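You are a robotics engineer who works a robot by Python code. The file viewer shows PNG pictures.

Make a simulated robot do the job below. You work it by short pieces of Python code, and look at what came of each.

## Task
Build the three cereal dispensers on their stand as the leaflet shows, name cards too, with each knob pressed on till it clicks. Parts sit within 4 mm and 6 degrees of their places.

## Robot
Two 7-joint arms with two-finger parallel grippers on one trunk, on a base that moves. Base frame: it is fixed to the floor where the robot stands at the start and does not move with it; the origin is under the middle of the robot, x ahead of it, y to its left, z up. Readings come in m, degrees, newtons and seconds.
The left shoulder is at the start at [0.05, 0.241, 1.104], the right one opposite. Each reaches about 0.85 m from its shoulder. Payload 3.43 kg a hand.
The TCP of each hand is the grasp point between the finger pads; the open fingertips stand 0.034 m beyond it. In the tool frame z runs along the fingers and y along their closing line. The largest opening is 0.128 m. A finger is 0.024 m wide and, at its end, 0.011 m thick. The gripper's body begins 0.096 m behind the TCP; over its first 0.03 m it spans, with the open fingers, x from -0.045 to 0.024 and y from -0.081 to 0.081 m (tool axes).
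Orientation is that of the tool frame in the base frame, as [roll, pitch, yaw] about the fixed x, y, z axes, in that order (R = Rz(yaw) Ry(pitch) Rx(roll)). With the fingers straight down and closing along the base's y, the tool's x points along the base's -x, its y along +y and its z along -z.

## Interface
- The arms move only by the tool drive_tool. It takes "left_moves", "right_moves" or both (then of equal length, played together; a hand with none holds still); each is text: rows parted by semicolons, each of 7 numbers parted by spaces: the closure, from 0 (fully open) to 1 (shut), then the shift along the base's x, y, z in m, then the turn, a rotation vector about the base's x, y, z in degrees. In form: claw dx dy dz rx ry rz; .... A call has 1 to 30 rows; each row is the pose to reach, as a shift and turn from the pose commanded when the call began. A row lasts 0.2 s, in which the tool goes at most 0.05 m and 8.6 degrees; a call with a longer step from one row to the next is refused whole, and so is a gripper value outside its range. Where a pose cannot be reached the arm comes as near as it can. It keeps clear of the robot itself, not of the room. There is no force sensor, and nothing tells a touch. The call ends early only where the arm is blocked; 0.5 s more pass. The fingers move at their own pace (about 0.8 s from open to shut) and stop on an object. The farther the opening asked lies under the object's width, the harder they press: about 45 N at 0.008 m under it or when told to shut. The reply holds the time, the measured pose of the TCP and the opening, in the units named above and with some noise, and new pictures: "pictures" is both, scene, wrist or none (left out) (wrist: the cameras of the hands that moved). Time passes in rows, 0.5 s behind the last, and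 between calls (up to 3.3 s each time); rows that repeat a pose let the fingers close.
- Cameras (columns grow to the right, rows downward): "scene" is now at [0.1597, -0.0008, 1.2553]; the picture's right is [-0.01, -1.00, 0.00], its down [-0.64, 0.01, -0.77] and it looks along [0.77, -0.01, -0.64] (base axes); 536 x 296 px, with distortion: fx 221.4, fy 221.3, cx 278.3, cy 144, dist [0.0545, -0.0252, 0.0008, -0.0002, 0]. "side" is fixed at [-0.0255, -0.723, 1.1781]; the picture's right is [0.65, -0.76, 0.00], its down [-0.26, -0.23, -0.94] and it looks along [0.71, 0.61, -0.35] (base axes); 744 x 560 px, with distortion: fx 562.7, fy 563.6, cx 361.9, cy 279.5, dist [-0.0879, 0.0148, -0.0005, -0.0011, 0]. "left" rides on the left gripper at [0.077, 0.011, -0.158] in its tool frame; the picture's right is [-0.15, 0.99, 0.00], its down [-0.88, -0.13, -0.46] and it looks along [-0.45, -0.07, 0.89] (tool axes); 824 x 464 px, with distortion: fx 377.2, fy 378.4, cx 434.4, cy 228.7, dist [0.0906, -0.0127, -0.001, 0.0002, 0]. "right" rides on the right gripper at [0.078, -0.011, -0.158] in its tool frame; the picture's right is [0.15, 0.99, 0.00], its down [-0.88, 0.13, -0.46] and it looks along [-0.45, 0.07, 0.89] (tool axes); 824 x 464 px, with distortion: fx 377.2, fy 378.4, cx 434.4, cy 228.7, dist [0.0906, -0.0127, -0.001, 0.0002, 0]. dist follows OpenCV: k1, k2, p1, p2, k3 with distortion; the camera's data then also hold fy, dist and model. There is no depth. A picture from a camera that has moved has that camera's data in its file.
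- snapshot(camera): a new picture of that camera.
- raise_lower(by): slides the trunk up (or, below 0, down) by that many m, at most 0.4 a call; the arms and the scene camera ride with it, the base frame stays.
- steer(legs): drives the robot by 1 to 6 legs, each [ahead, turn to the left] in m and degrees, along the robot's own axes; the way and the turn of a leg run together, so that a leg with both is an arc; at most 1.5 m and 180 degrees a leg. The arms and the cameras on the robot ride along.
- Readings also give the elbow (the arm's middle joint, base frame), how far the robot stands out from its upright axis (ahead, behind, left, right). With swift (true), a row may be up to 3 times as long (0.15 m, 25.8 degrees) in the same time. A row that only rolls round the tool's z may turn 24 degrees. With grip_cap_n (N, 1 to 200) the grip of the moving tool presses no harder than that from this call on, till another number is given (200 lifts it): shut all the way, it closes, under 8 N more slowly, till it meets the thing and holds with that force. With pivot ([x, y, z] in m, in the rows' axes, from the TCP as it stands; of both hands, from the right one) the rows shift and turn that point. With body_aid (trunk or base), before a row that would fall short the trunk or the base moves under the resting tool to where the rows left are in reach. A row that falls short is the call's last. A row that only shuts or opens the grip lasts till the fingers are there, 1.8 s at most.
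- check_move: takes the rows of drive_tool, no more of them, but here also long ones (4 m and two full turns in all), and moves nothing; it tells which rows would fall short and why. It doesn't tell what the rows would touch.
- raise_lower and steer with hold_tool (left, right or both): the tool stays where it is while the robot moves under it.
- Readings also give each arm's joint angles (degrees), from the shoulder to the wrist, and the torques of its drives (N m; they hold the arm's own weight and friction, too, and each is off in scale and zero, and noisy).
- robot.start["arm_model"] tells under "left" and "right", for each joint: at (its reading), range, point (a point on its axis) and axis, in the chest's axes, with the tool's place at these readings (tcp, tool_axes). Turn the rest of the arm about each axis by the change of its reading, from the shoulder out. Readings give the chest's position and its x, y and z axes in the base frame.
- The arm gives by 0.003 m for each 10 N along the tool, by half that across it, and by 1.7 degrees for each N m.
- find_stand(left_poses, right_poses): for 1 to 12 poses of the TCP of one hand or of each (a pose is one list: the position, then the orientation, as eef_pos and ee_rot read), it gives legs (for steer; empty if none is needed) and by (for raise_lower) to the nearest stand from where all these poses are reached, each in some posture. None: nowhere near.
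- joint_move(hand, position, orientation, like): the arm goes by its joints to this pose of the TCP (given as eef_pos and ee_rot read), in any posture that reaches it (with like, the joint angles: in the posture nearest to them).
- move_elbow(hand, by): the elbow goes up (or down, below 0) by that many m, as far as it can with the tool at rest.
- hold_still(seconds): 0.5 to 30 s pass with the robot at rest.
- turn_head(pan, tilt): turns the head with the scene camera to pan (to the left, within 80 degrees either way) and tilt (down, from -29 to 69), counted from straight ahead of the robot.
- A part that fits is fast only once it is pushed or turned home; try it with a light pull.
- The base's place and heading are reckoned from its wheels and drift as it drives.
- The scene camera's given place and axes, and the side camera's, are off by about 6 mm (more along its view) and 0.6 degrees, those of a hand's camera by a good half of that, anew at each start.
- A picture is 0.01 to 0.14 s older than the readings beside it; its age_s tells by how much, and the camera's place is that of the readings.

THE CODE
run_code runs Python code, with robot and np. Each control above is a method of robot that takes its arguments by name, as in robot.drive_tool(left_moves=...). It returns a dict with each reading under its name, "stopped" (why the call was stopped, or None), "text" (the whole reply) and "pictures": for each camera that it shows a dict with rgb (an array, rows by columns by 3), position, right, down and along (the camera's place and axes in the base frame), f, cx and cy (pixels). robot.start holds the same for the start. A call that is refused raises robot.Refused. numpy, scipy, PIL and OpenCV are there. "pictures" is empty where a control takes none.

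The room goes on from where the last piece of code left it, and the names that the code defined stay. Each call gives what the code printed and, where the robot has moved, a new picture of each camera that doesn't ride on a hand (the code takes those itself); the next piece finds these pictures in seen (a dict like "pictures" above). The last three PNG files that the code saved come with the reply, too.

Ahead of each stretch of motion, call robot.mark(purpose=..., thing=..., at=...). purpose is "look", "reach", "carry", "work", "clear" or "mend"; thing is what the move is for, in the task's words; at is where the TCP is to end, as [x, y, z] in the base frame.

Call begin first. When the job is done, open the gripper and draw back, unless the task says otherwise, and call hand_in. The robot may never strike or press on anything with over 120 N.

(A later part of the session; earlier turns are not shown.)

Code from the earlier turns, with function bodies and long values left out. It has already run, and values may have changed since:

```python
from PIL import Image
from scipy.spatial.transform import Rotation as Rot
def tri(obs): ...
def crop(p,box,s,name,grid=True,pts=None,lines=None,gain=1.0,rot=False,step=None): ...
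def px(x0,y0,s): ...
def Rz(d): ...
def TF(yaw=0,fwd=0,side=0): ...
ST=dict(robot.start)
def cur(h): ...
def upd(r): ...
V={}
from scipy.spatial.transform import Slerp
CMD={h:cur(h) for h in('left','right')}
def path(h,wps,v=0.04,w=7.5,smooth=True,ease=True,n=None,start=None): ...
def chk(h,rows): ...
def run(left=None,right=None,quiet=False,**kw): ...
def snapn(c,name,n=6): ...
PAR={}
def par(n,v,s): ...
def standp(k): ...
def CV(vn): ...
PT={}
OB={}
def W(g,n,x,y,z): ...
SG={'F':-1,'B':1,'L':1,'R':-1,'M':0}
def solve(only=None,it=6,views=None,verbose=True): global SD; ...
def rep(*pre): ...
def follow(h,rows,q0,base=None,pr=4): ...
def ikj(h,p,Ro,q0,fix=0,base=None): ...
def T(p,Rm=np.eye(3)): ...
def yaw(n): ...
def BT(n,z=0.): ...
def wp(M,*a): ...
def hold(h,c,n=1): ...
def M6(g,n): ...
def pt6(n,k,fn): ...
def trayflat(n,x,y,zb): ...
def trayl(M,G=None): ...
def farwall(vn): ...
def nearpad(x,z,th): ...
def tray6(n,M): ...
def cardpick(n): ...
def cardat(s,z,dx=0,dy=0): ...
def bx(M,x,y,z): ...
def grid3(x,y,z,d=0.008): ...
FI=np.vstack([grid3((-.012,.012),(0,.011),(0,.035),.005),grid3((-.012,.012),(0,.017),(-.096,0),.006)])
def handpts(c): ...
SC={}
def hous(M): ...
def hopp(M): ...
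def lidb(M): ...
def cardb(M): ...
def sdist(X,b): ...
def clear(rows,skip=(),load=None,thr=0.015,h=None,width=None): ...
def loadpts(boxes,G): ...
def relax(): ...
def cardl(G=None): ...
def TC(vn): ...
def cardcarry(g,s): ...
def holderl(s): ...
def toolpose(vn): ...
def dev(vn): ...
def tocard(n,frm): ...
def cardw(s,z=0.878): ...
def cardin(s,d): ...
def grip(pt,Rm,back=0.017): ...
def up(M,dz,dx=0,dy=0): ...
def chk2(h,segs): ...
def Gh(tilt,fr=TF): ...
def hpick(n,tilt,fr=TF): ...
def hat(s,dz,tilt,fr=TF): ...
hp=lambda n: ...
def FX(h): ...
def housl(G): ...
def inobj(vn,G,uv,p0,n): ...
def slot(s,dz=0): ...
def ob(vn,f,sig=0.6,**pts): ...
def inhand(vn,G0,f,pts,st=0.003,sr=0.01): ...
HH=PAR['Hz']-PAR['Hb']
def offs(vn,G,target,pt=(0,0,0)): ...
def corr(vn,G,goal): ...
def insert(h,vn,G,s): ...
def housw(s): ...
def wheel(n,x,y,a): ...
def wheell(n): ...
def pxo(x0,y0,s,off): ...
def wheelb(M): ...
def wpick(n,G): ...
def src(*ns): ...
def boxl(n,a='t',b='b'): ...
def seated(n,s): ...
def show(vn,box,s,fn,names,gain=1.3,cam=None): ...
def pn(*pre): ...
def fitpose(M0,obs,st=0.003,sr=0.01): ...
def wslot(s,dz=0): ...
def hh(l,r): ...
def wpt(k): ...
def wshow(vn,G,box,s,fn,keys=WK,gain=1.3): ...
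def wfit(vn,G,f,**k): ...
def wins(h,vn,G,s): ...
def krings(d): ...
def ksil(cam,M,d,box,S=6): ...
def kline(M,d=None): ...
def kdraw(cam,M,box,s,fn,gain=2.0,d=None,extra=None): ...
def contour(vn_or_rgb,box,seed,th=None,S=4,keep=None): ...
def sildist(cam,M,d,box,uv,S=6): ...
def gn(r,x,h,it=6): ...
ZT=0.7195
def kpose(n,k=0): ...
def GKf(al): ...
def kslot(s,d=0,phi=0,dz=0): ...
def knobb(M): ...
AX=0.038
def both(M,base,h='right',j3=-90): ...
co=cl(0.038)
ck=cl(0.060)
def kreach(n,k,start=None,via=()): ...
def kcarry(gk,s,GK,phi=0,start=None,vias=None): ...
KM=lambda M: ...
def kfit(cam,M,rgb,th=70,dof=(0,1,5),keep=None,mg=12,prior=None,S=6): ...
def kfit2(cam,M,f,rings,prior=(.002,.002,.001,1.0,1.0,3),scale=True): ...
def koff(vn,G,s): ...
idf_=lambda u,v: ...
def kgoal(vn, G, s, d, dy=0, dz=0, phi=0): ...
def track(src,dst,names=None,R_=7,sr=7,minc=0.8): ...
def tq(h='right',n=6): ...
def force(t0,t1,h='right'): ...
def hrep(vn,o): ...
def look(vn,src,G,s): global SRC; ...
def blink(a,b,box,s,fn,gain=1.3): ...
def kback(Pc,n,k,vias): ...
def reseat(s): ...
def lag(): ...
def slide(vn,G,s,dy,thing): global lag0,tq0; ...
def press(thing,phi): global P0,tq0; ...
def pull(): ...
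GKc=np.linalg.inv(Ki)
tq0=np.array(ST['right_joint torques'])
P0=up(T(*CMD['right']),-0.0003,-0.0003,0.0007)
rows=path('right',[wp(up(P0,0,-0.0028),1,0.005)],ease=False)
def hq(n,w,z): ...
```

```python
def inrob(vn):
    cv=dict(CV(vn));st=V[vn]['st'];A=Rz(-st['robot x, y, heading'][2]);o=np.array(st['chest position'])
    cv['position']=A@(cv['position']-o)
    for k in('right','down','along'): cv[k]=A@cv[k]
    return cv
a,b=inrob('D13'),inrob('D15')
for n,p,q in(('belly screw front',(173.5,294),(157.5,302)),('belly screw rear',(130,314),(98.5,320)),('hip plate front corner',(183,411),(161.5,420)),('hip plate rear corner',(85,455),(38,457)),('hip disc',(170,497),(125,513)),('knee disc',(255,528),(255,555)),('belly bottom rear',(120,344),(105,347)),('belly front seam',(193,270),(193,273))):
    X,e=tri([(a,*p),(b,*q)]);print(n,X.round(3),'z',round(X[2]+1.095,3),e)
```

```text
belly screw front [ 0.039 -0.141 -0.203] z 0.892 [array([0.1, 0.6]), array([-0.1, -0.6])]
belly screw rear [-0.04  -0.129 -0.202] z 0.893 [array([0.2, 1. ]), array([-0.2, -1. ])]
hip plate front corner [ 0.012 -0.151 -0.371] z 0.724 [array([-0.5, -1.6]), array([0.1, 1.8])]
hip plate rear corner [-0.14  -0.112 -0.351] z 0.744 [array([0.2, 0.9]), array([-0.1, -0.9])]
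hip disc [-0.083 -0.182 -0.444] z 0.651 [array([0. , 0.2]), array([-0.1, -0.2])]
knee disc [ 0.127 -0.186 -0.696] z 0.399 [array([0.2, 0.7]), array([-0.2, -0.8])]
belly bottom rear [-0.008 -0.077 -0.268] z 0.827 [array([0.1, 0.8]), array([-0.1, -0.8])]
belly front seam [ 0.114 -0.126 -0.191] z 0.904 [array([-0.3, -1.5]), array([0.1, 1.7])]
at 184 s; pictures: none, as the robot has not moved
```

```python
SC['knob3']=knobb(kslot('L',0,20));HP=PAR['pz']-ZT;CO=0.012
def hopb(M): return [bx(M,(-.0528,.0528),(-.0528,.0528),(CO,HP)),bx(M,(-.043,.043),(-.043,.043),(0,CO))]
def hslot(s,dz=0): return wslot(s,-AX+HH-CO+dz)
def GHf(h,tilt,dx=0): return grip([dx,0,HP-0.018],TF(0,tilt),0.018)@FX(h)
def GLf(h,tilt): return grip([0,0,0.0125],TF(0,tilt),0.026)@FX(h)   # lid frame: origin on the plate's top
B2=(0.373,0.0636,0,1.10)
def bothL(M,base,j3=-90):
    out=[]
    for q0 in([90,40,j3,90,-90,80,30],[130,40,j3,120,-90,80,30],[90,60,j3,100,-90,60,-130]):
        q,e=ikj('left',M[:3,3],M[:3,:3],q0,fix=2,base=base)
        if e<1e-3 and not any(np.abs(q-o).max()<5 for o in out): out.append(q)
    return [q.round().astype(int).tolist() for q in out]
for z in(1.10,1.17):
    B=(*B2[:3],z);print('chest',z)
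    for nm,h,G,n,s in(('hop2','left',GHf('left',22),'hop2','M'),('hop1','left',GHf('left',30,-0.012),'hop1','L'),('hop3','right',GHf('right',20),'hop3','R')):
        f_=bothL if h=='left' else both
        print(nm,f_(BT(n,ZT)@G,B)[:1],'->',f_(hslot(s,0.022)@G,B)[:1])
    for n,yw,tl,h,s,yp in(('lid2',PAR['lid2.a'],35,'right','M',0),('lid3',PAR['lid3.a'],35,'right','R',0),('lid1b',PAR['lid1b.a'],0,'left','L',0)):
        f_=bothL if h=='left' else both;G=GLf(h,tl)
        print(n,f_(T([PAR[n+'.x'],PAR[n+'.y'],PAR['lz']],Rz(0))@G,B)[:1],'->',f_(hslot(s,HP+0.02)@G,B)[:1])
print(handpts(0)[0][:,1].max(),np.unique(FI[:,2].round(4)),[FI[FI[:,2].round(4)==z,1].max().round(4) for z in np.unique(FI[:,2].round(4))])
```

```text
chest 1.1
hop2 [[91, 37, -90, 85, -99, 71, 27]] -> [[132, 31, -90, 105, -71, 95, 75]]
hop1 [[89, 48, -90, 51, -84, 59, -12]] -> [[134, 58, -90, 121, -77, 97, 64]]
hop3 [[91, 82, -90, 92, -88, 71, -5]] -> [[131, 19, -90, 96, -69, 95, 78]]
lid2 [[74, 33, -90, 70, -126, 51, 49]] -> [[139, -4, -90, 83, -76, 91, 87]]
lid3 [[73, 55, -90, 63, -100, 39, 13]] -> [[139, 21, -90, 106, -76, 91, 85]]
lid1b [[63, 20, -90, 132, -116, 100, 110]] -> [[133, 39, -97, 82, -58, 114, 48]]
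chest 1.17
hop2 [[82, 37, -90, 84, -106, 65, 28]] -> [[123, 33, -90, 114, -80, 92, 82]]
hop1 [[81, 46, -90, 48, -83, 52, -15]] -> [[125, 62, -90, 131, -86, 92, 69]]
hop3 [[80, 81, -90, 90, -90, 61, -6]] -> [[122, 21, -90, 106, -78, 91, 85]]
lid2 [[67, 29, -90, 61, -130, 44, 49]] -> [[130, -4, -90, 93, -85, 89, 96]]
lid3 [[66, 49, -90, 53, -97, 31, 8]] -> [[130, 22, -90, 115, -85, 90, 94]]
lid1b [[48, 22, -90, 125, -131, 99, 100]] -> [[122, 45, -90, 94, -65, 110, 54]]
0.081 [-0.096  -0.09   -0.084  -0.078  -0.072  -0.066  -0.06   -0.054  -0.048  -0.042  -0.036  -0.03   -0.024  -0.018  -0.012  -0.006   0.      0.0044
  0.0088  0.0131  0.0175  0.0219  0.0262  0.0306  0.035 ] [np.float64(0.017), np.float64(0.017), np.float64(0.017), np.float64(0.017), np.float64(0.017), np.float64(0.017), np.float64(0.017), np.float64(0.017), np.float64(0.017), np.float64(0.017), np.float64(0.017), np.float64(0.017), np.float64(0.017), np.float64(0.017), np.float64(0.017), np.float64(0.017), np.float64(0.017), np.float64(0.011), np.float64(0.011), np.float64(0.011), np.float64(0.011), np.float64(0.011), np.float64(0.011), np.float64(0.011), np.float64(0.011)]
at 184 s; pictures: none, as the robot has not moved
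```

```python
Bb=T([0.2531,0.056,0],Rz(7.3));Ba=T([0.373,0.0636,0],Rz(0));PC=Bb@np.linalg.inv(Ba)
GH3=GHf('right',20);GH2=GHf('left',22);GH1=GHf('left',30,-0.012)
preR=PC@up(BT('hop3',ZT)@GH3,0.085);preL=PC@up(BT('hop2',ZT)@GH2,0.14)
Pc=up(P0,0,0.0036);rc=path('right',[wp(Pc,1,0.006)],ease=False)
sl=Slerp([0,1],Rot.from_matrix([Pc[:3,:3],preR[:3,:3]]));Rm_=lambda t:sl(t).as_matrix()
r1=path('right',[wp(Pc@T([0,0,-0.055]),ck,0.022),((0.70,0.08,1.02),Rm_(0.25),0.3),((0.75,-0.17,1.03),Rm_(0.65),0.1),wp(preR,0)],start=(ck,Pc[:3,3],Pc[:3,:3]),w=8.2)
sl=Slerp([0,1],Rot.from_matrix([CMD['left'][1],preL[:3,:3]]))
l1=hold('left',co,5)+path('left',[((0.74,0.44,1.07),sl(0.55).as_matrix(),0.3),wp(preL,0)],w=8.2)
print(len(r1),len(l1),preR[:3,3],preL[:3,3]);clear(r1,thr=0.03);clear(l1,thr=0.03);hh(l1,r1)
follow('right',r1,ST['right_joint angles'],pr=5);follow('left',l1,ST['left_joint angles'],pr=5)
print(chk('right',r1),chk('left',l1))
def ride(M,t):
    a=-7.3*t;d=Bb@T([0.12*t*np.cos(np.radians(a/2)),0.12*t*np.sin(np.radians(a/2)),0],Rz(a))@np.linalg.inv(Bb)@M;return (0,d[:3,3],d[:3,:3])
for M in(preR,preL): clear([ride(M,t) for t in np.linspace(0,1,8)],thr=0.06)
```

```text
23 25 [ 0.8015 -0.3742  0.9721] [0.8338 0.3027 1.0269]
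clear: fing-stand 20.8@0.0, fing-H1 23.1@0.0, fing-W1 23.1@0.0, fing-knob3 6.1@0.5, fing-or 22.0@0.0, fing-knob1 28.0@4.0
clear: all > 30 mm
hand-hand min mm 132 at row 1
0 [0.708 0.29  0.946] [ 104.  -11.  -99.   89. -121.   77.  -58.] e 0.000 [ 0.34 -0.16  0.07]
5 [0.69  0.177 1.007] [ 118.    6.  -97.  110. -108.   82.  -34.] e 0.000 [ 0.33 -0.25  0.14]
10 [ 0.715 -0.015  1.026] [ 121.   40.  -98.  128. -100.   84.  -15.] e 0.000 [ 0.26 -0.43  0.13]
15 [ 0.751 -0.176  1.03 ] [117.  67. -93. 121. -93.  88. -10.] e 0.000 [ 0.18 -0.52  0.06]
20 [ 0.79  -0.331  0.991] [107.  79. -89.  98. -88.  87.  -6.] e 0.000 [ 0.12 -0.54  0.02]
22 [ 0.802 -0.374  0.972] [102.  80. -87.  89. -86.  85.  -5.] e 0.000 [ 0.12 -0.54  0.02]
0 [0.657 0.511 1.061] [ 114.   76.  -83.  109.  -90.   96. -143.] e 0.000 [0.13 0.54 0.04]
5 [0.66  0.51  1.062] [ 114.   75.  -84.  108.  -90.   97. -139.] e 0.000 [0.14 0.54 0.04]
10 [0.697 0.483 1.069] [117.  65. -89.  99. -87.  97. -96.] e 0.000 [0.18 0.51 0.07]
15 [0.741 0.439 1.07 ] [118.  55. -94.  90. -83.  93. -54.] e 0.000 [0.22 0.48 0.09]
20 [0.793 0.369 1.052] [115.  44. -95.  83. -81.  86. -10.] e 0.000 [0.27 0.44 0.1 ]
24 [0.834 0.303 1.027] [110.  34. -94.  78. -84.  80.  23.] e 0.000 [0.3  0.4  0.09]
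every row is in reach every row is in reach
clear: fing-hop3 47.2@0.0
clear: fing-H1 40.3@0.0, fing-H2 40.1@1.5, fing-W1 52.8@0.0, fing-W2 53.3@1.5
at 184 s; pictures: scene, side
```

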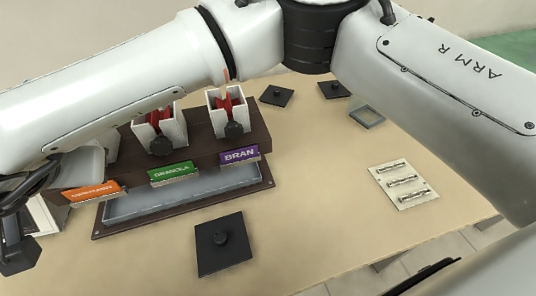

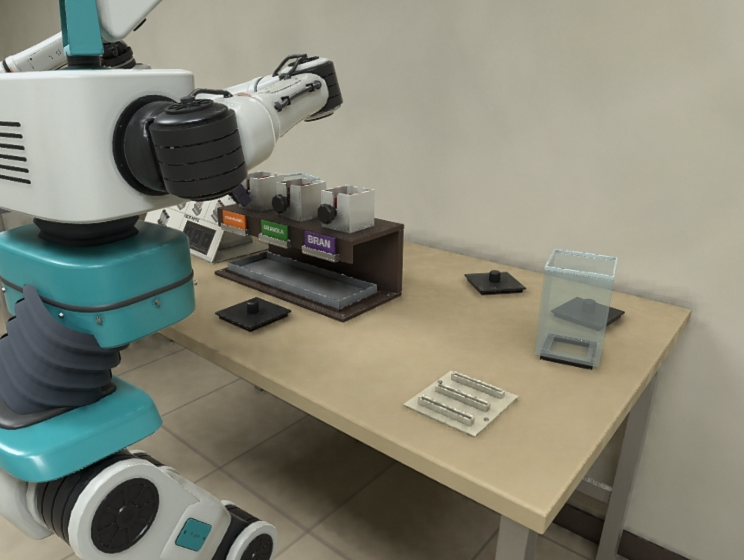

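```python
robot.mark(purpose='clear',thing='third knob',at=Pc[:3,3].tolist())
run(right=rc+[(ck,*rc[-1][1:])])
robot.mark(purpose='reach',thing='first two hoppers',at=(BT('hop3',ZT)@GH3)[:3,3].tolist())
run(right=r1,left=l1)
snapn('right','R57');snapn('left','L23');snapn('scene','S21',5)
for v in('R57','L23','S21'): ob(v,idf_)
Image.fromarray(V['R57']['rgb']).save('a.png');Image.fromarray(V['L23']['rgb']).save('b.png')
crop(CV('S21'),(20,70,290,220),5,'c.png',grid=False,lines=sum([kline(KM(kslot(s,0,p)))[:2] for s,p in(('L',20),('M',15),('R',0))],[]))
```

```text
right at [0.7195 0.2905 0.938 ] err mm [ 0.9 -0.4  1.2] deg [ 0.1 -0.   0.2] w 0.0603 q [101.4, -10.5, -98.6, 87.4, -123.1, 76.6, -59.9] t 184.8
left at [0.833  0.3041 1.027 ] err mm [-0.8  1.4  0.1] deg [-0.3  0.1 -0.1] w 0.1256 q [105.3, 34.2, -86.6, 77.9, -88.2, 83.9, 22.7] t 190.8
right at [ 0.8028 -0.375   0.9715] err mm [ 1.3 -0.8 -0.6] deg [-0.2 -0.1 -0.1] w 0.1276 q [89.5, 79.4, -71.9, 88.8, -88.8, 87.6, -5.0] t 190.8
at 191 s; pictures: scene, side, a.png, b.png, c.png
```

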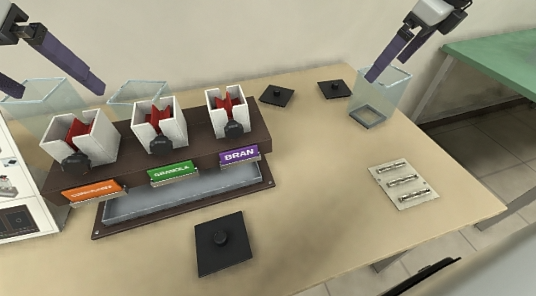

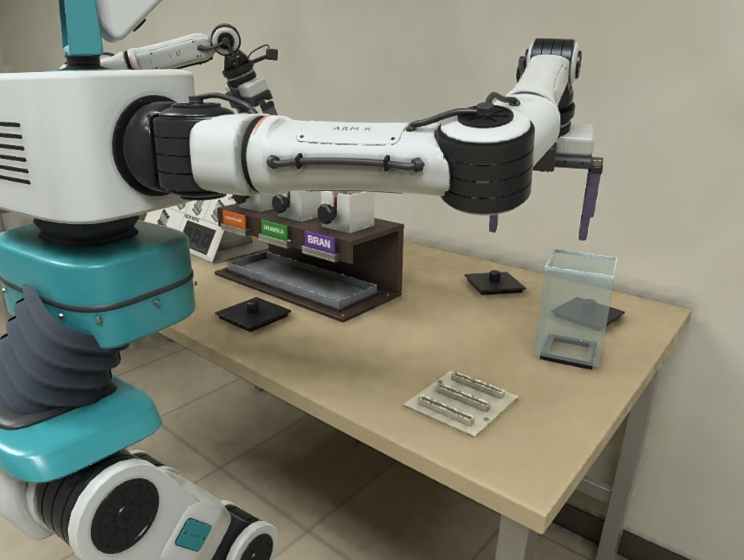

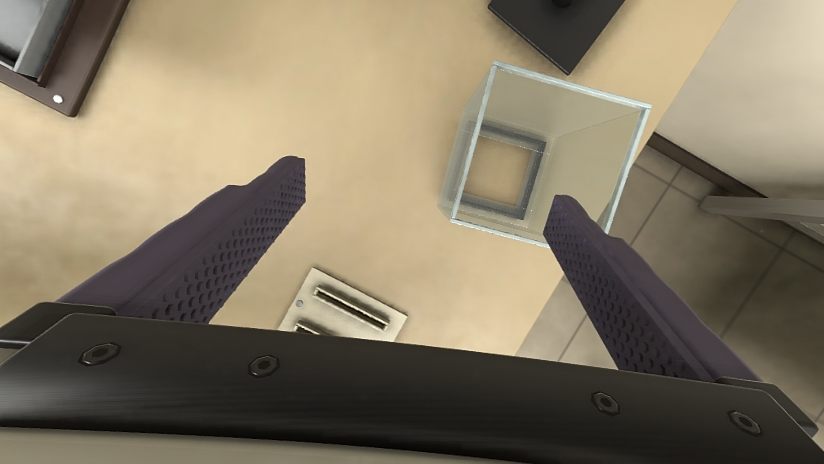

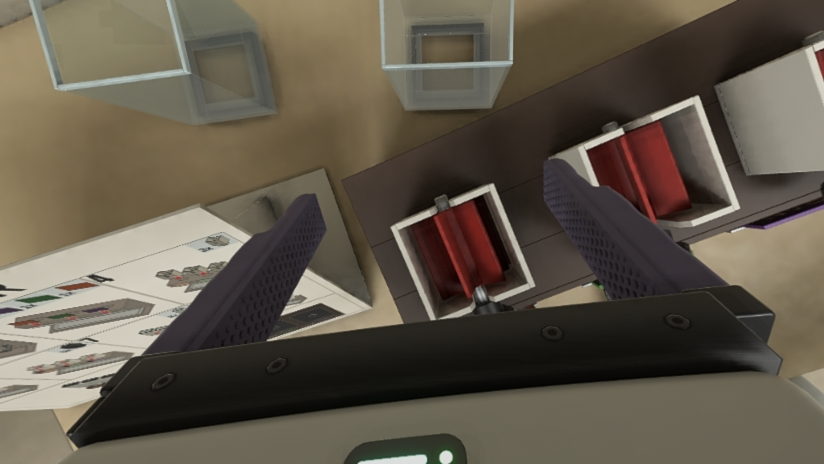

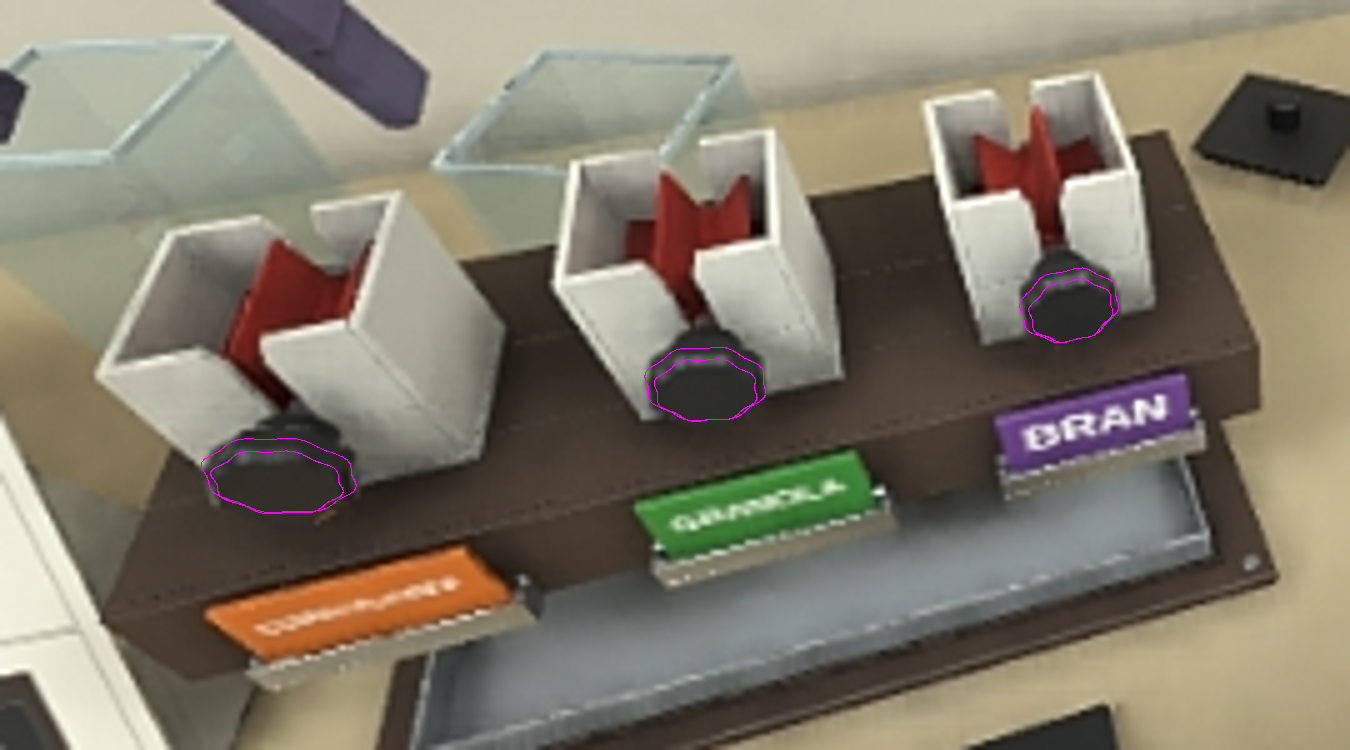

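```python
par('kw',0.043,0.001);par('kz',ZT+0.012,0.001);par('fo',0.029,0.003);par('fz2',ZT+0.0135,0.0015)
def hoppts(n):
    for A in 'FB':
        for b in 'LR':
            PT[f'{n}_{A}{b}c']=lambda g,A=A,b=b:W(g,n,SG[A]*g['kw'],SG[b]*g['kw'],g['kz'])
            PT[f'{n}_{A}{b}f']=lambda g,A=A,b=b:W(g,n,SG[A]*g['pw'],SG[b]*g['pw'],g['kz'])
for n in('hop1','hop2','hop3'): hoppts(n)
show('R57',(425,45,665,255),5.5,'a.png',pn('hop3_'),gain=1.0)
show('L23',(20,0,540,135),2.8,'b.png',pn('hop1_','hop2_'),gain=1.2)
show('L23',(330,80,760,330),3.2,'c.png',pn('HL_','HM_','HR_','st_top'),gain=1.0)
```

```text
a.png hop3_FL=(142,971) hop3_BL=(391,83) hop3_BR=(1254,332) hop3_FLc=(129,852) hop3_FLf=(68,887) hop3_FRc=(543,965) hop3_FRf=(575,1025) hop3_BLc=(250,414) hop3_BLf=(215,348) hop3_BRc=(675,536) hop3_BRf=(739,499)
b.png hop1_FL=(88,243) hop1_FR=(457,194) hop2_FL=(1016,191) hop2_FR=(1380,181) hop1_FLc=(492,321) hop1_FLf=(475,347) hop1_FRc=(686,293) hop1_FRf=(713,313) hop1_BLc=(441,112) hop1_BLf=(412,91) hop1_BRc=(641,83) hop1_BRf=(658,55) hop2_FLc=(1102,284) hop2_FLf=(1080,308) hop2_FRc=(1299,280) hop2_FRf=(1321,303) hop2_BLc=(1098,71) hop2_BLf=(1075,46) hop2_BRc=(1302,64) hop2_BRf=(1326,37)
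c.png st_topBL=(36,319) HL_FLt=(326,782) HL_FLb=(340,689) HL_FRt=(653,653) HL_FRb=(593,588) HL_BLt=(191,464) HL_BLb=(235,441) HL_BRt=(519,325) HL_BRb=(489,333) HR_FLb=(1329,306) HR_BLb=(1228,22) HM_FLt=(924,552) HM_FLb=(800,508) HM_FRt=(1311,410) HM_FRb=(1086,398) HM_BLt=(793,212) HM_BLb=(698,247) HM_BRt=(1180,48) HM_BRb=(985,125) HL_seamL=(350,718) HL_seamR=(599,619) HM_seamL=(865,518) HM_seamR=(1151,410) HL_mFL=(449,733) HL_mBL=(314,412) HL_mFR=(525,703) HL_mBR=(391,379) HM_mFL=(1067,500) HM_mBL=(935,152) HM_mFR=(1157,466) HM_mBR=(1026,113)
at 191 s; pictures: a.png, b.png, c.png
```

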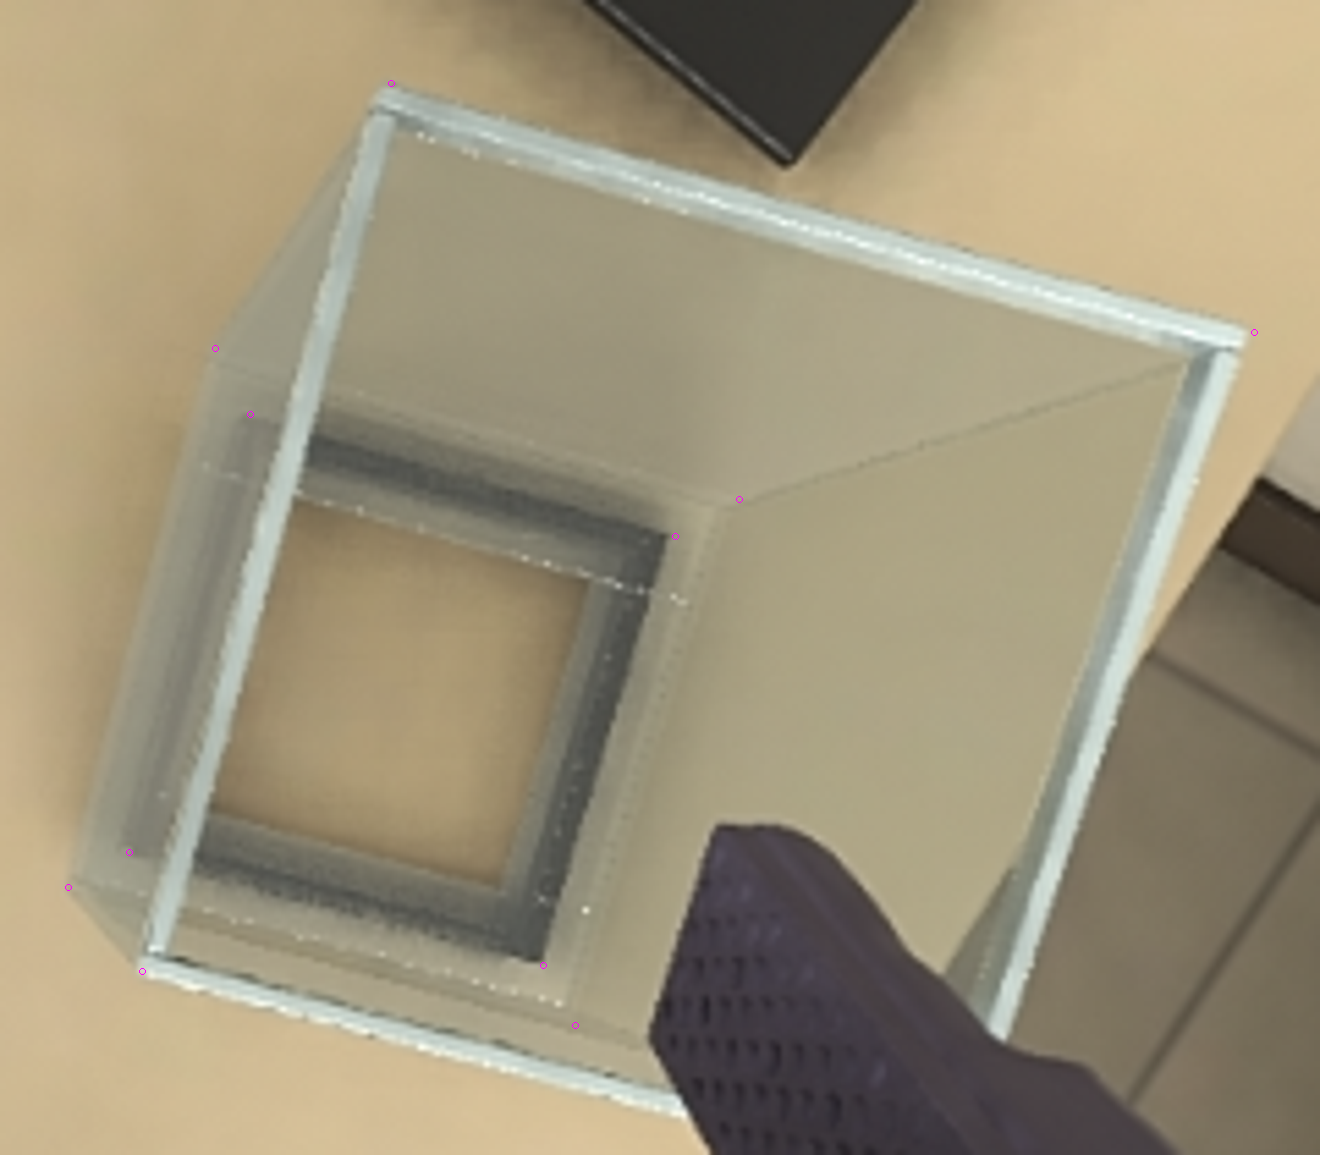

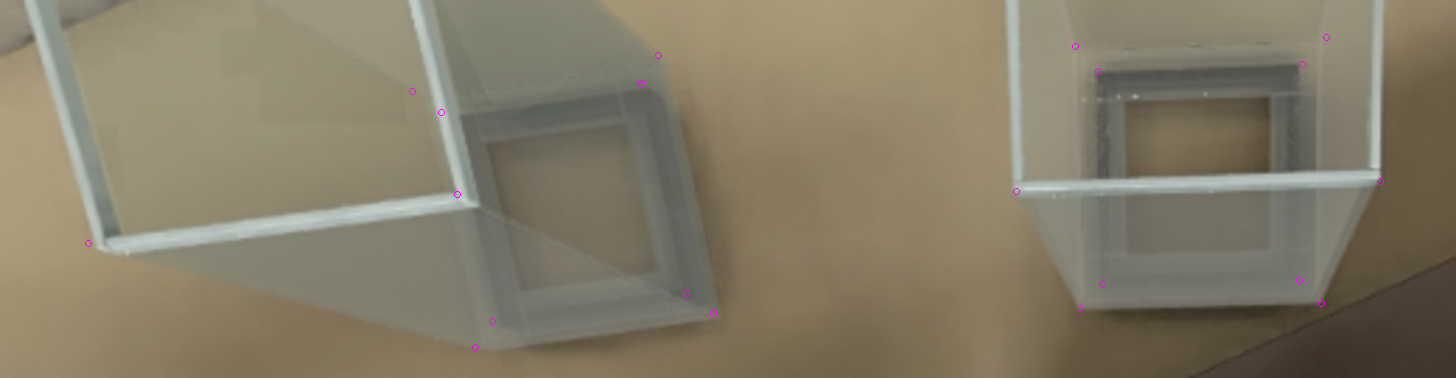

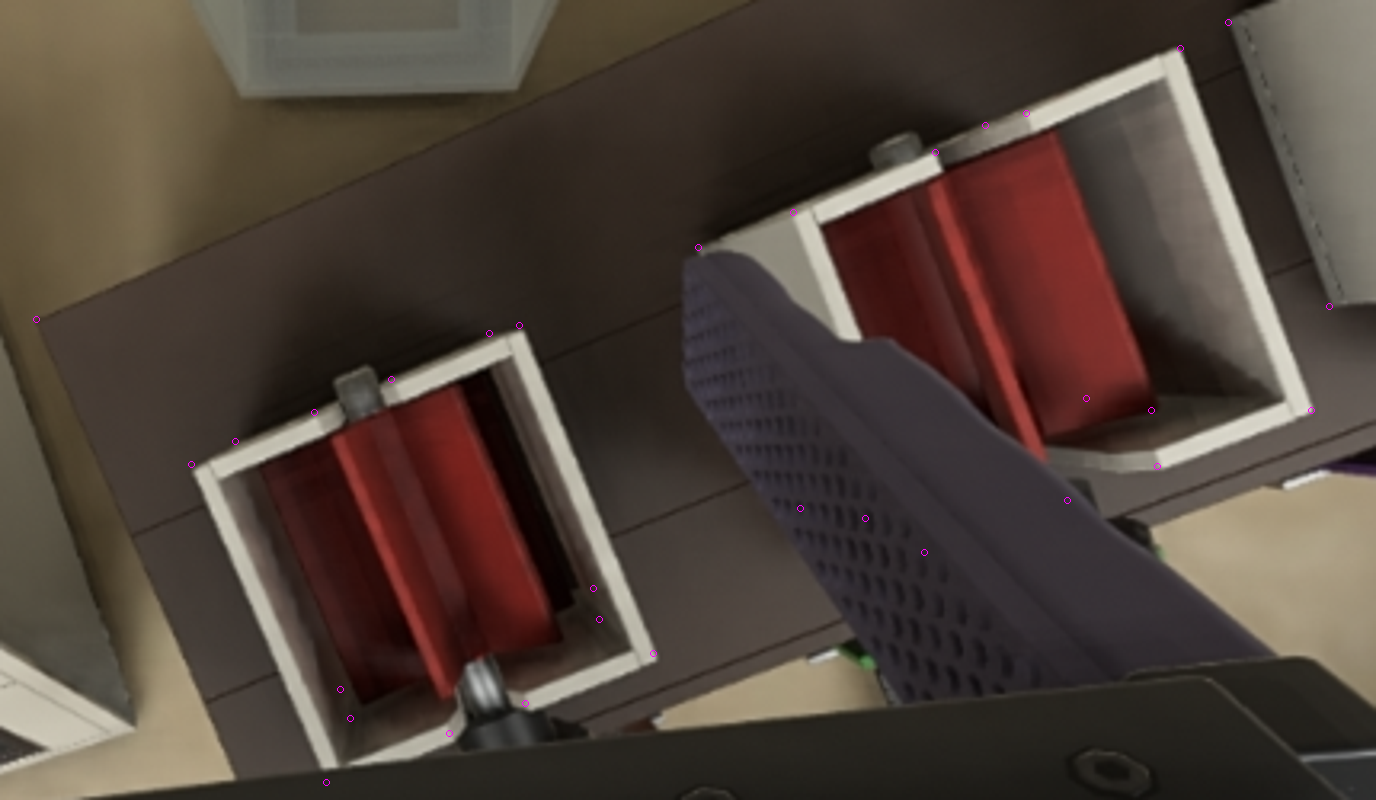

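```python
reseat('L')
ob('L23',px(330,80,3.2),0.5,st_topBL=(39,319),HL_BLt=(192,469),HL_BRt=(523,328),HL_FRt=(658,658),HM_BLt=(795,213),HM_BRt=(1180,47),HM_FRt=(1312,412),HR_BLb=(1231,19),HR_FLb=(1334,305))
ob('L23',px(20,0,2.8),0.6,hop1_FL=(102,252,1.5),hop1_FR=(477,205),hop1_FRf=(719,318),hop1_FLf=(478,350,1.5),hop1_BRc=(647,86),hop2_FL=(1014,194),hop2_FR=(1379,181),hop2_FLf=(1081,311),hop2_FRf=(1321,303),hop2_BLc=(1097,72),hop2_BRc=(1300,64))
ob('R57',px(425,45,5.5),0.5,hop3_BL=(385,85),hop3_BR=(1249,331),hop3_FL=(142,970),hop3_BRc=(669,535),hop3_FRc=(543,964),hop3_FLc=(128,853),hop3_BLf=(211,350,2),hop3_FLf=(68,887,2))
ob('R57',idf_,0.6,screwFR=(57.5,98.5),baseR=(73,115.5),rack_BL=(314,266.5))
vs=[v for v in OB if v in('L23','R57','R52','R46') or any(k.startswith('hop') for k in OB[v])]
solve(only=['L23','R57','hop1','hop2','hop3','pw','pz','kw','HL','HM','HR'],views=vs);rep('hop1','hop2','hop3','pw','pz','kw','HL','HM','HR')
robot.mark(purpose='reach',thing='first two hoppers (base rolls closer)',at=(BT('hop3',ZT)@GH3)[:3,3].tolist())
r=upd(robot.steer(legs=[[0.12,-7.3]]));print(r['text'])
```

```text
scene0 rms 0.62 []
side0 rms 0.78 []
S2 rms 0.75 []
R33 rms 0.40 []
R46 rms 0.96 []
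R52 rms 1.01 []
L23 rms 1.14 [('hop1_FR', [-3.2, -1.0])]
R57 rms 1.20 [('baseR', [-2.4, -0.0])]
hop1 .x=1079.44(0.57) .y=489.13(0.61) .a=-13.95(0.29)
hop2 .x=986.81(0.30) .y=232.80(0.28) .a=-21.92(0.16)
hop3 .x=868.30(0.55) .y=-431.76(0.38) .a=14.64(0.14)
pw =52.94(0.12)
pz =887.73(0.27)
kw =43.01(0.20)
HL .x=800.26(0.28) .y=296.83(0.29) .a=0.28(0.23)
HM .x=800.72(0.22) .y=162.58(0.14) .a=0.12(0.16)
HR .x=801.07(0.23) .y=27.77(0.14) .a=0.15(0.18)
clock: 196.4
left_eef_pos: [0.9676, 0.2455, 1.0269]
left_ee_rot: [179.7, -21.9, -21.1]
left_grip_width: 0.1256
left_joint angles: [105.3, 34.2, -86.6, 77.9, -88.2, 83.9, 22.6]
left_joint torques: [13.68, -1.65, 6.25, -1.75, 0.04, -0.49, 0.04]
left_elbow: [0.6654, 0.4673, 1.1684]
right_eef_pos: [0.86, -0.4241, 0.9719]
right_ee_rot: [179.8, -20.1, 15.5]
right_grip_width: 0.1276
right_joint angles: [89.5, 79.3, -71.9, 88.8, -88.8, 87.6, -5.0]
right_joint torques: [8.76, 0.29, 6.81, 0.11, 0.04, -0.45, -0.1]
right_elbow: [0.4958, -0.4771, 1.0998]
trunk travel left (down, up): [-0.268, 0.133]
robot x, y, heading: [0.364, 0.064, 0.8]
stands out: [0.656, 0.28, 0.463, 0.595]
chest position: [0.3617, 0.0639, 1.0972]
chest axes: [[0.9999, 0.015, 0.0], [-0.015, 0.9999, 0.0], [0.0, 0.0, 1.0]]
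head pan, tilt: [-25.0, 48.0]
stopped in leg 1: the robot was blocked (the scanner: something stands in the base's way); the commanded pose is now the measured one
at 196 s; pictures: scene, side
```

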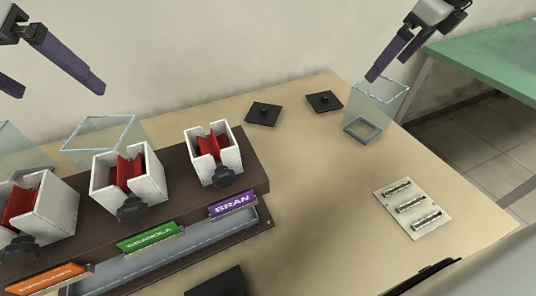

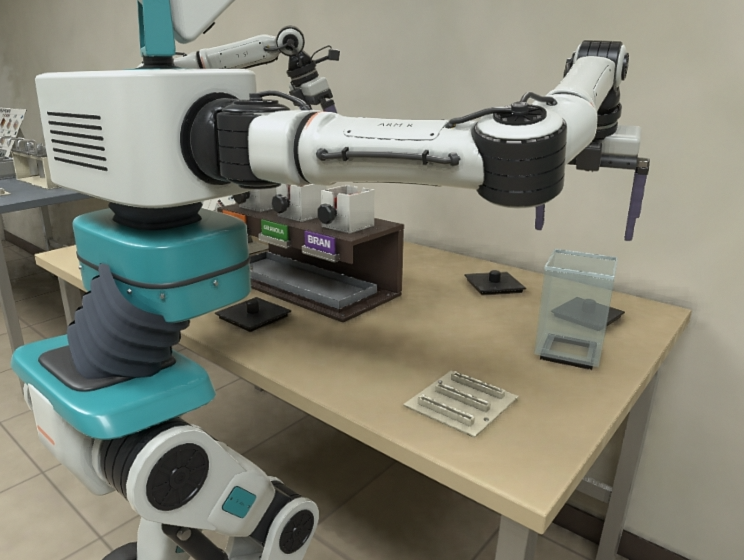

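```python
STAND=3;standp(3)
for k in 'xya': PAR['b3.'+k]=PAR['b2.'+k]
for h in('left','right'): CMD[h]=cur(h)
snapn('right','R58');snapn('left','L24');snapn('scene','S22',5)
for v in('R58','L24','S22'): ob(v,idf_)
show('R58',(290,0,620,300),3.8,'a.png',pn('hop3_','lid3_'),gain=1.0)
show('L24',(0,0,824,330),1.9,'b.png',pn('hop1_','hop2_','st_top','HL_BRt','HM_B','HR_B'),gain=1.2)
show('S22',(0,60,536,296),2.7,'c.png',pn('HM_F','HR_F','screw','base','lid1b_','lid2_','lid3_','rack','rscrew','hop3_'))
```

```text
a.png lid3_FL=(404,134) lid3_FR=(745,355) hop3_FL=(219,1019) hop3_FR=(800,1099) hop3_BL=(296,407) hop3_BR=(907,510) hop3_FLc=(356,865) hop3_FLf=(316,894) hop3_FRc=(651,908) hop3_FRf=(679,946) hop3_BLc=(397,560) hop3_BLf=(366,517) hop3_BRc=(700,609) hop3_BRf=(741,579)
b.png st_topBR=(1553,208) hop1_FL=(154,584) hop1_FR=(385,523) hop1_BL=(67,355) hop1_BR=(306,294) hop2_FL=(731,477) hop2_FR=(963,450) hop2_BL=(698,241) hop2_BR=(938,208) HR_BLt=(1488,484) HR_BLb=(1333,456) HR_BRb=(1515,369) HM_BLb=(1049,596) HM_BRt=(1310,566) HM_BRb=(1203,519) hop1_FLc=(397,495) hop1_FLf=(388,513) hop1_FRc=(521,462) hop1_FRf=(539,473) hop1_BLc=(355,371) hop1_BLf=(336,360) hop1_BRc=(481,338) hop1_BRf=(491,319) hop2_FLc=(784,426) hop2_FLf=(772,442) hop2_FRc=(912,410) hop2_FRf=(928,423) hop2_BLc=(767,296) hop2_BLf=(750,283) hop2_BRc=(897,279) hop2_BRf=(911,261)
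c.png screwFR=(727,435) baseR=(743,442) lid3_FL=(858,143) lid3_FR=(932,127) lid3_BL=(826,96) lid3_BR=(895,83) hop3_FL=(1044,119) hop3_FR=(1107,76) hop3_BL=(950,69) hop3_BR=(1014,33) rack_FR=(1223,429) rack_FL=(1119,488) rack_BL=(1007,357) lid1b_BL=(497,624) lid1b_BR=(646,548) rscrew=(1174,389) HR_FLt=(519,268) HR_FLb=(551,337) HR_FRt=(645,228) HR_FRb=(659,299) HM_FLt=(244,356) HM_FLb=(322,420) HM_FRt=(407,304) HM_FRb=(457,372) lid2_FL=(660,162) lid2_FR=(742,178) lid2_BL=(688,112) lid2_BR=(764,125) screwBR=(671,308) screwBL=(195,484) baseBR=(670,281) hop3_FLc=(991,224) hop3_FLf=(993,233) hop3_FRc=(1036,190) hop3_FRf=(1048,191) hop3_BLc=(930,183) hop3_BLf=(918,182) hop3_BRc=(975,153) hop3_BRf=(973,146)
at 196 s; pictures: a.png, b.png, c.png
```

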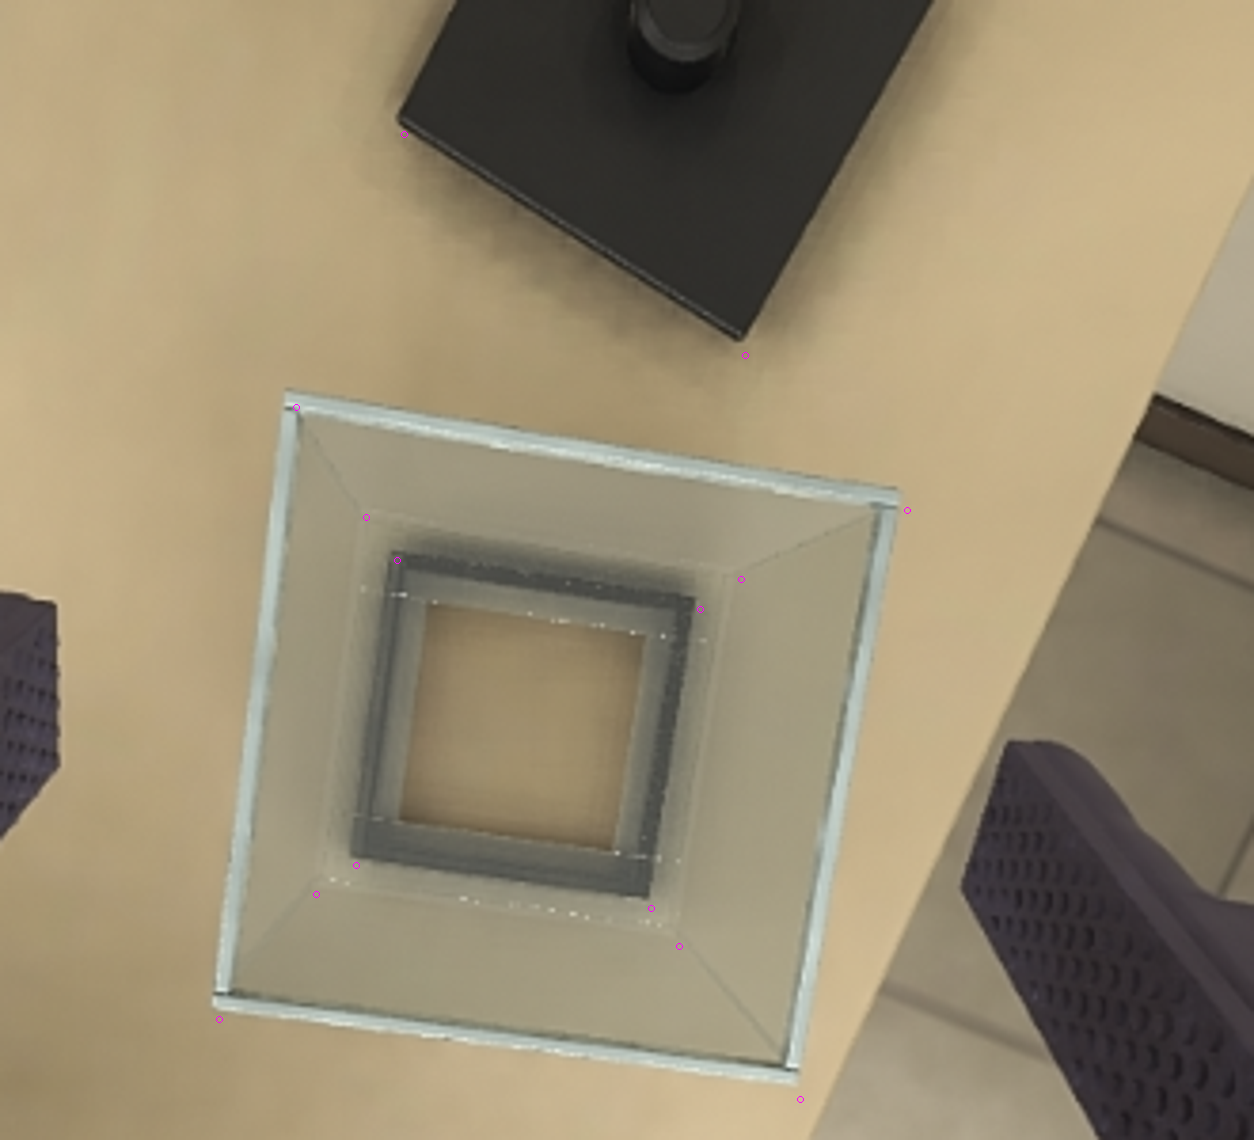

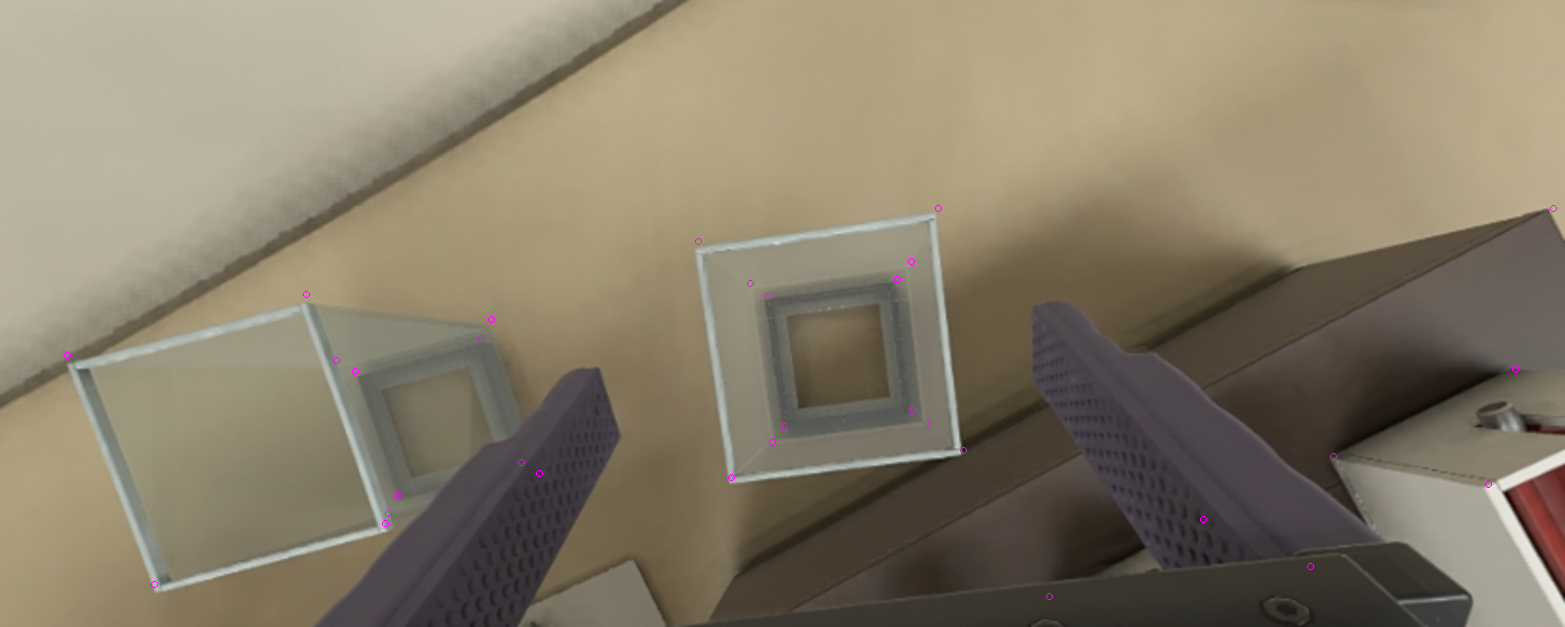

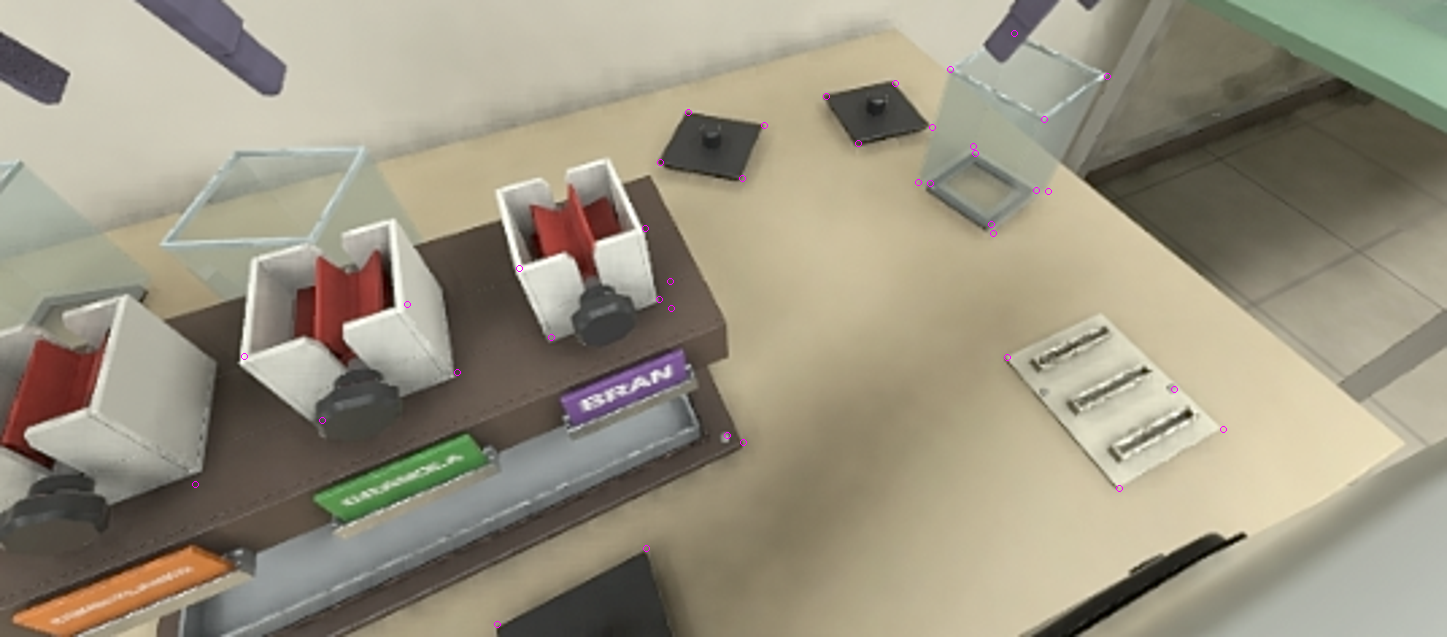

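```python
ob('R58',px(290,0,3.8),0.5,lid3_FL=(398,120),lid3_FR=(741,340),hop3_BL=(285,389),hop3_BR=(900,490),hop3_FL=(212,1005),hop3_FR=(797,1085),hop3_BLc=(390,550),hop3_BRc=(695,597),hop3_FLc=(352,856),hop3_FRc=(648,898))
ob('L24',px(0,0,1.9),0.6,hop2_BL=(696,248),hop2_BR=(935,213),hop2_FL=(729,484),hop2_FR=(962,454),hop2_BLc=(765,298),hop2_BRc=(895,281),hop1_BL=(68,363),hop1_BR=(308,301),hop1_FL=(157,592),hop1_FR=(388,530),hop1_BLc=(356,377),st_topBR=(1550,208),HR_BLb=(1333,457),HR_BLt=(1489,486),HR_BRb=(1513,369))
ob('S22',px(0,60,2.7),0.7,screwFR=(725,437),baseR=(742,444),rack_FR=(1222,429),rack_FL=(1119,488),rack_BL=(1005,357),rscrew=(1172,388),lid1b_BR=(646,551),HR_FLb=(549,341),HR_FRb=(656,302),HM_FRb=(455,375),HM_FLt=(241,360),lid2_FR=(740,180),lid2_FL=(658,163),lid2_BR=(762,126))
vs=[v for v in OB if v in('R52','R46','S22') or any(k.startswith(('hop','lid3')) for k in OB[v])]
solve(only=['b3','L24','R58','S22','L23','R57','hop1','hop2','hop3','lid3','pw','pz','kw','HL','HM','HR'],views=vs);rep('b3','hop1','hop2','hop3','lid3','pw','pz','kw','HL','HM','HR');dev('R58');dev('L24')
HP=PAR['pz']-ZT
for n in('hop1','hop2','hop3'): SC[n]=hopb(BT(n,ZT))
SC['lid3']=lidb(BT('lid3',PAR['lz']))
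GH3=GHf('right',20);GH2=GHf('left',22);GH1=GHf('left',30,-0.012)
g3=corr('R58',GH3,BT('hop3',ZT));g2=corr('L24',GH2,BT('hop2',ZT))
r2=path('right',[wp(up(g3,0.055),0,0.02),wp(g3,0,0.02)]);l2=path('left',[wp(up(g2,0.06),0,0.03),wp(g2,0,0.02)])
print(g3[:3,3],g2[:3,3],len(r2),len(l2),chk('right',r2),chk('left',l2));clear(r2,thr=0.03);clear(l2,thr=0.03)
```

```text
scene0 rms 0.62 []
side0 rms 0.79 []
R1 rms 0.69 []
S2 rms 0.78 [('hop1_FR', [1.4, 0.6])]
R33 rms 0.43 []
R46 rms 0.97 []
R52 rms 1.01 []
L23 rms 1.00 [('hop1_FR', [-2.3, -1.1])]
R57 rms 1.15 [('screwFR', [2.2, 0.0])]
R58 rms 0.36 []
L24 rms 0.74 []
S22 rms 0.37 []
b3 .x=0.08(0.79) .y=-2.21(0.77) .a=-0.37(0.07)
hop1 .x=1079.29(0.50) .y=488.33(0.53) .a=-14.01(0.17)
hop2 .x=986.84(0.26) .y=232.98(0.24) .a=-21.87(0.13)
hop3 .x=868.03(0.39) .y=-431.59(0.31) .a=14.62(0.10)
lid3 .x=1046.94(0.36) .y=-399.33(0.26) .a=-6.83(0.21)
pw =53.03(0.09)
pz =887.63(0.25)
kw =43.04(0.13)
HL .x=800.28(0.28) .y=296.86(0.29) .a=0.29(0.22)
HM .x=800.74(0.21) .y=162.60(0.14) .a=0.14(0.16)
HR .x=801.04(0.20) .y=27.74(0.13) .a=0.11(0.16)
true - commanded mm [-3.6 -3.6  0.3] deg [ 0.03  0.23 -0.44]
true - commanded mm [-0.8 -3.9 -0.3] deg [-0.04 -0.24 -0.34]
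[ 0.8655 -0.4288  0.8863] [0.9815 0.2393 0.8866] 6 7 every row is in reach every row is in reach
clear: fing-hop3 7.7@3.0
clear: fing-hop2 7.2@4.0
at 196 s; pictures: scene, side
```

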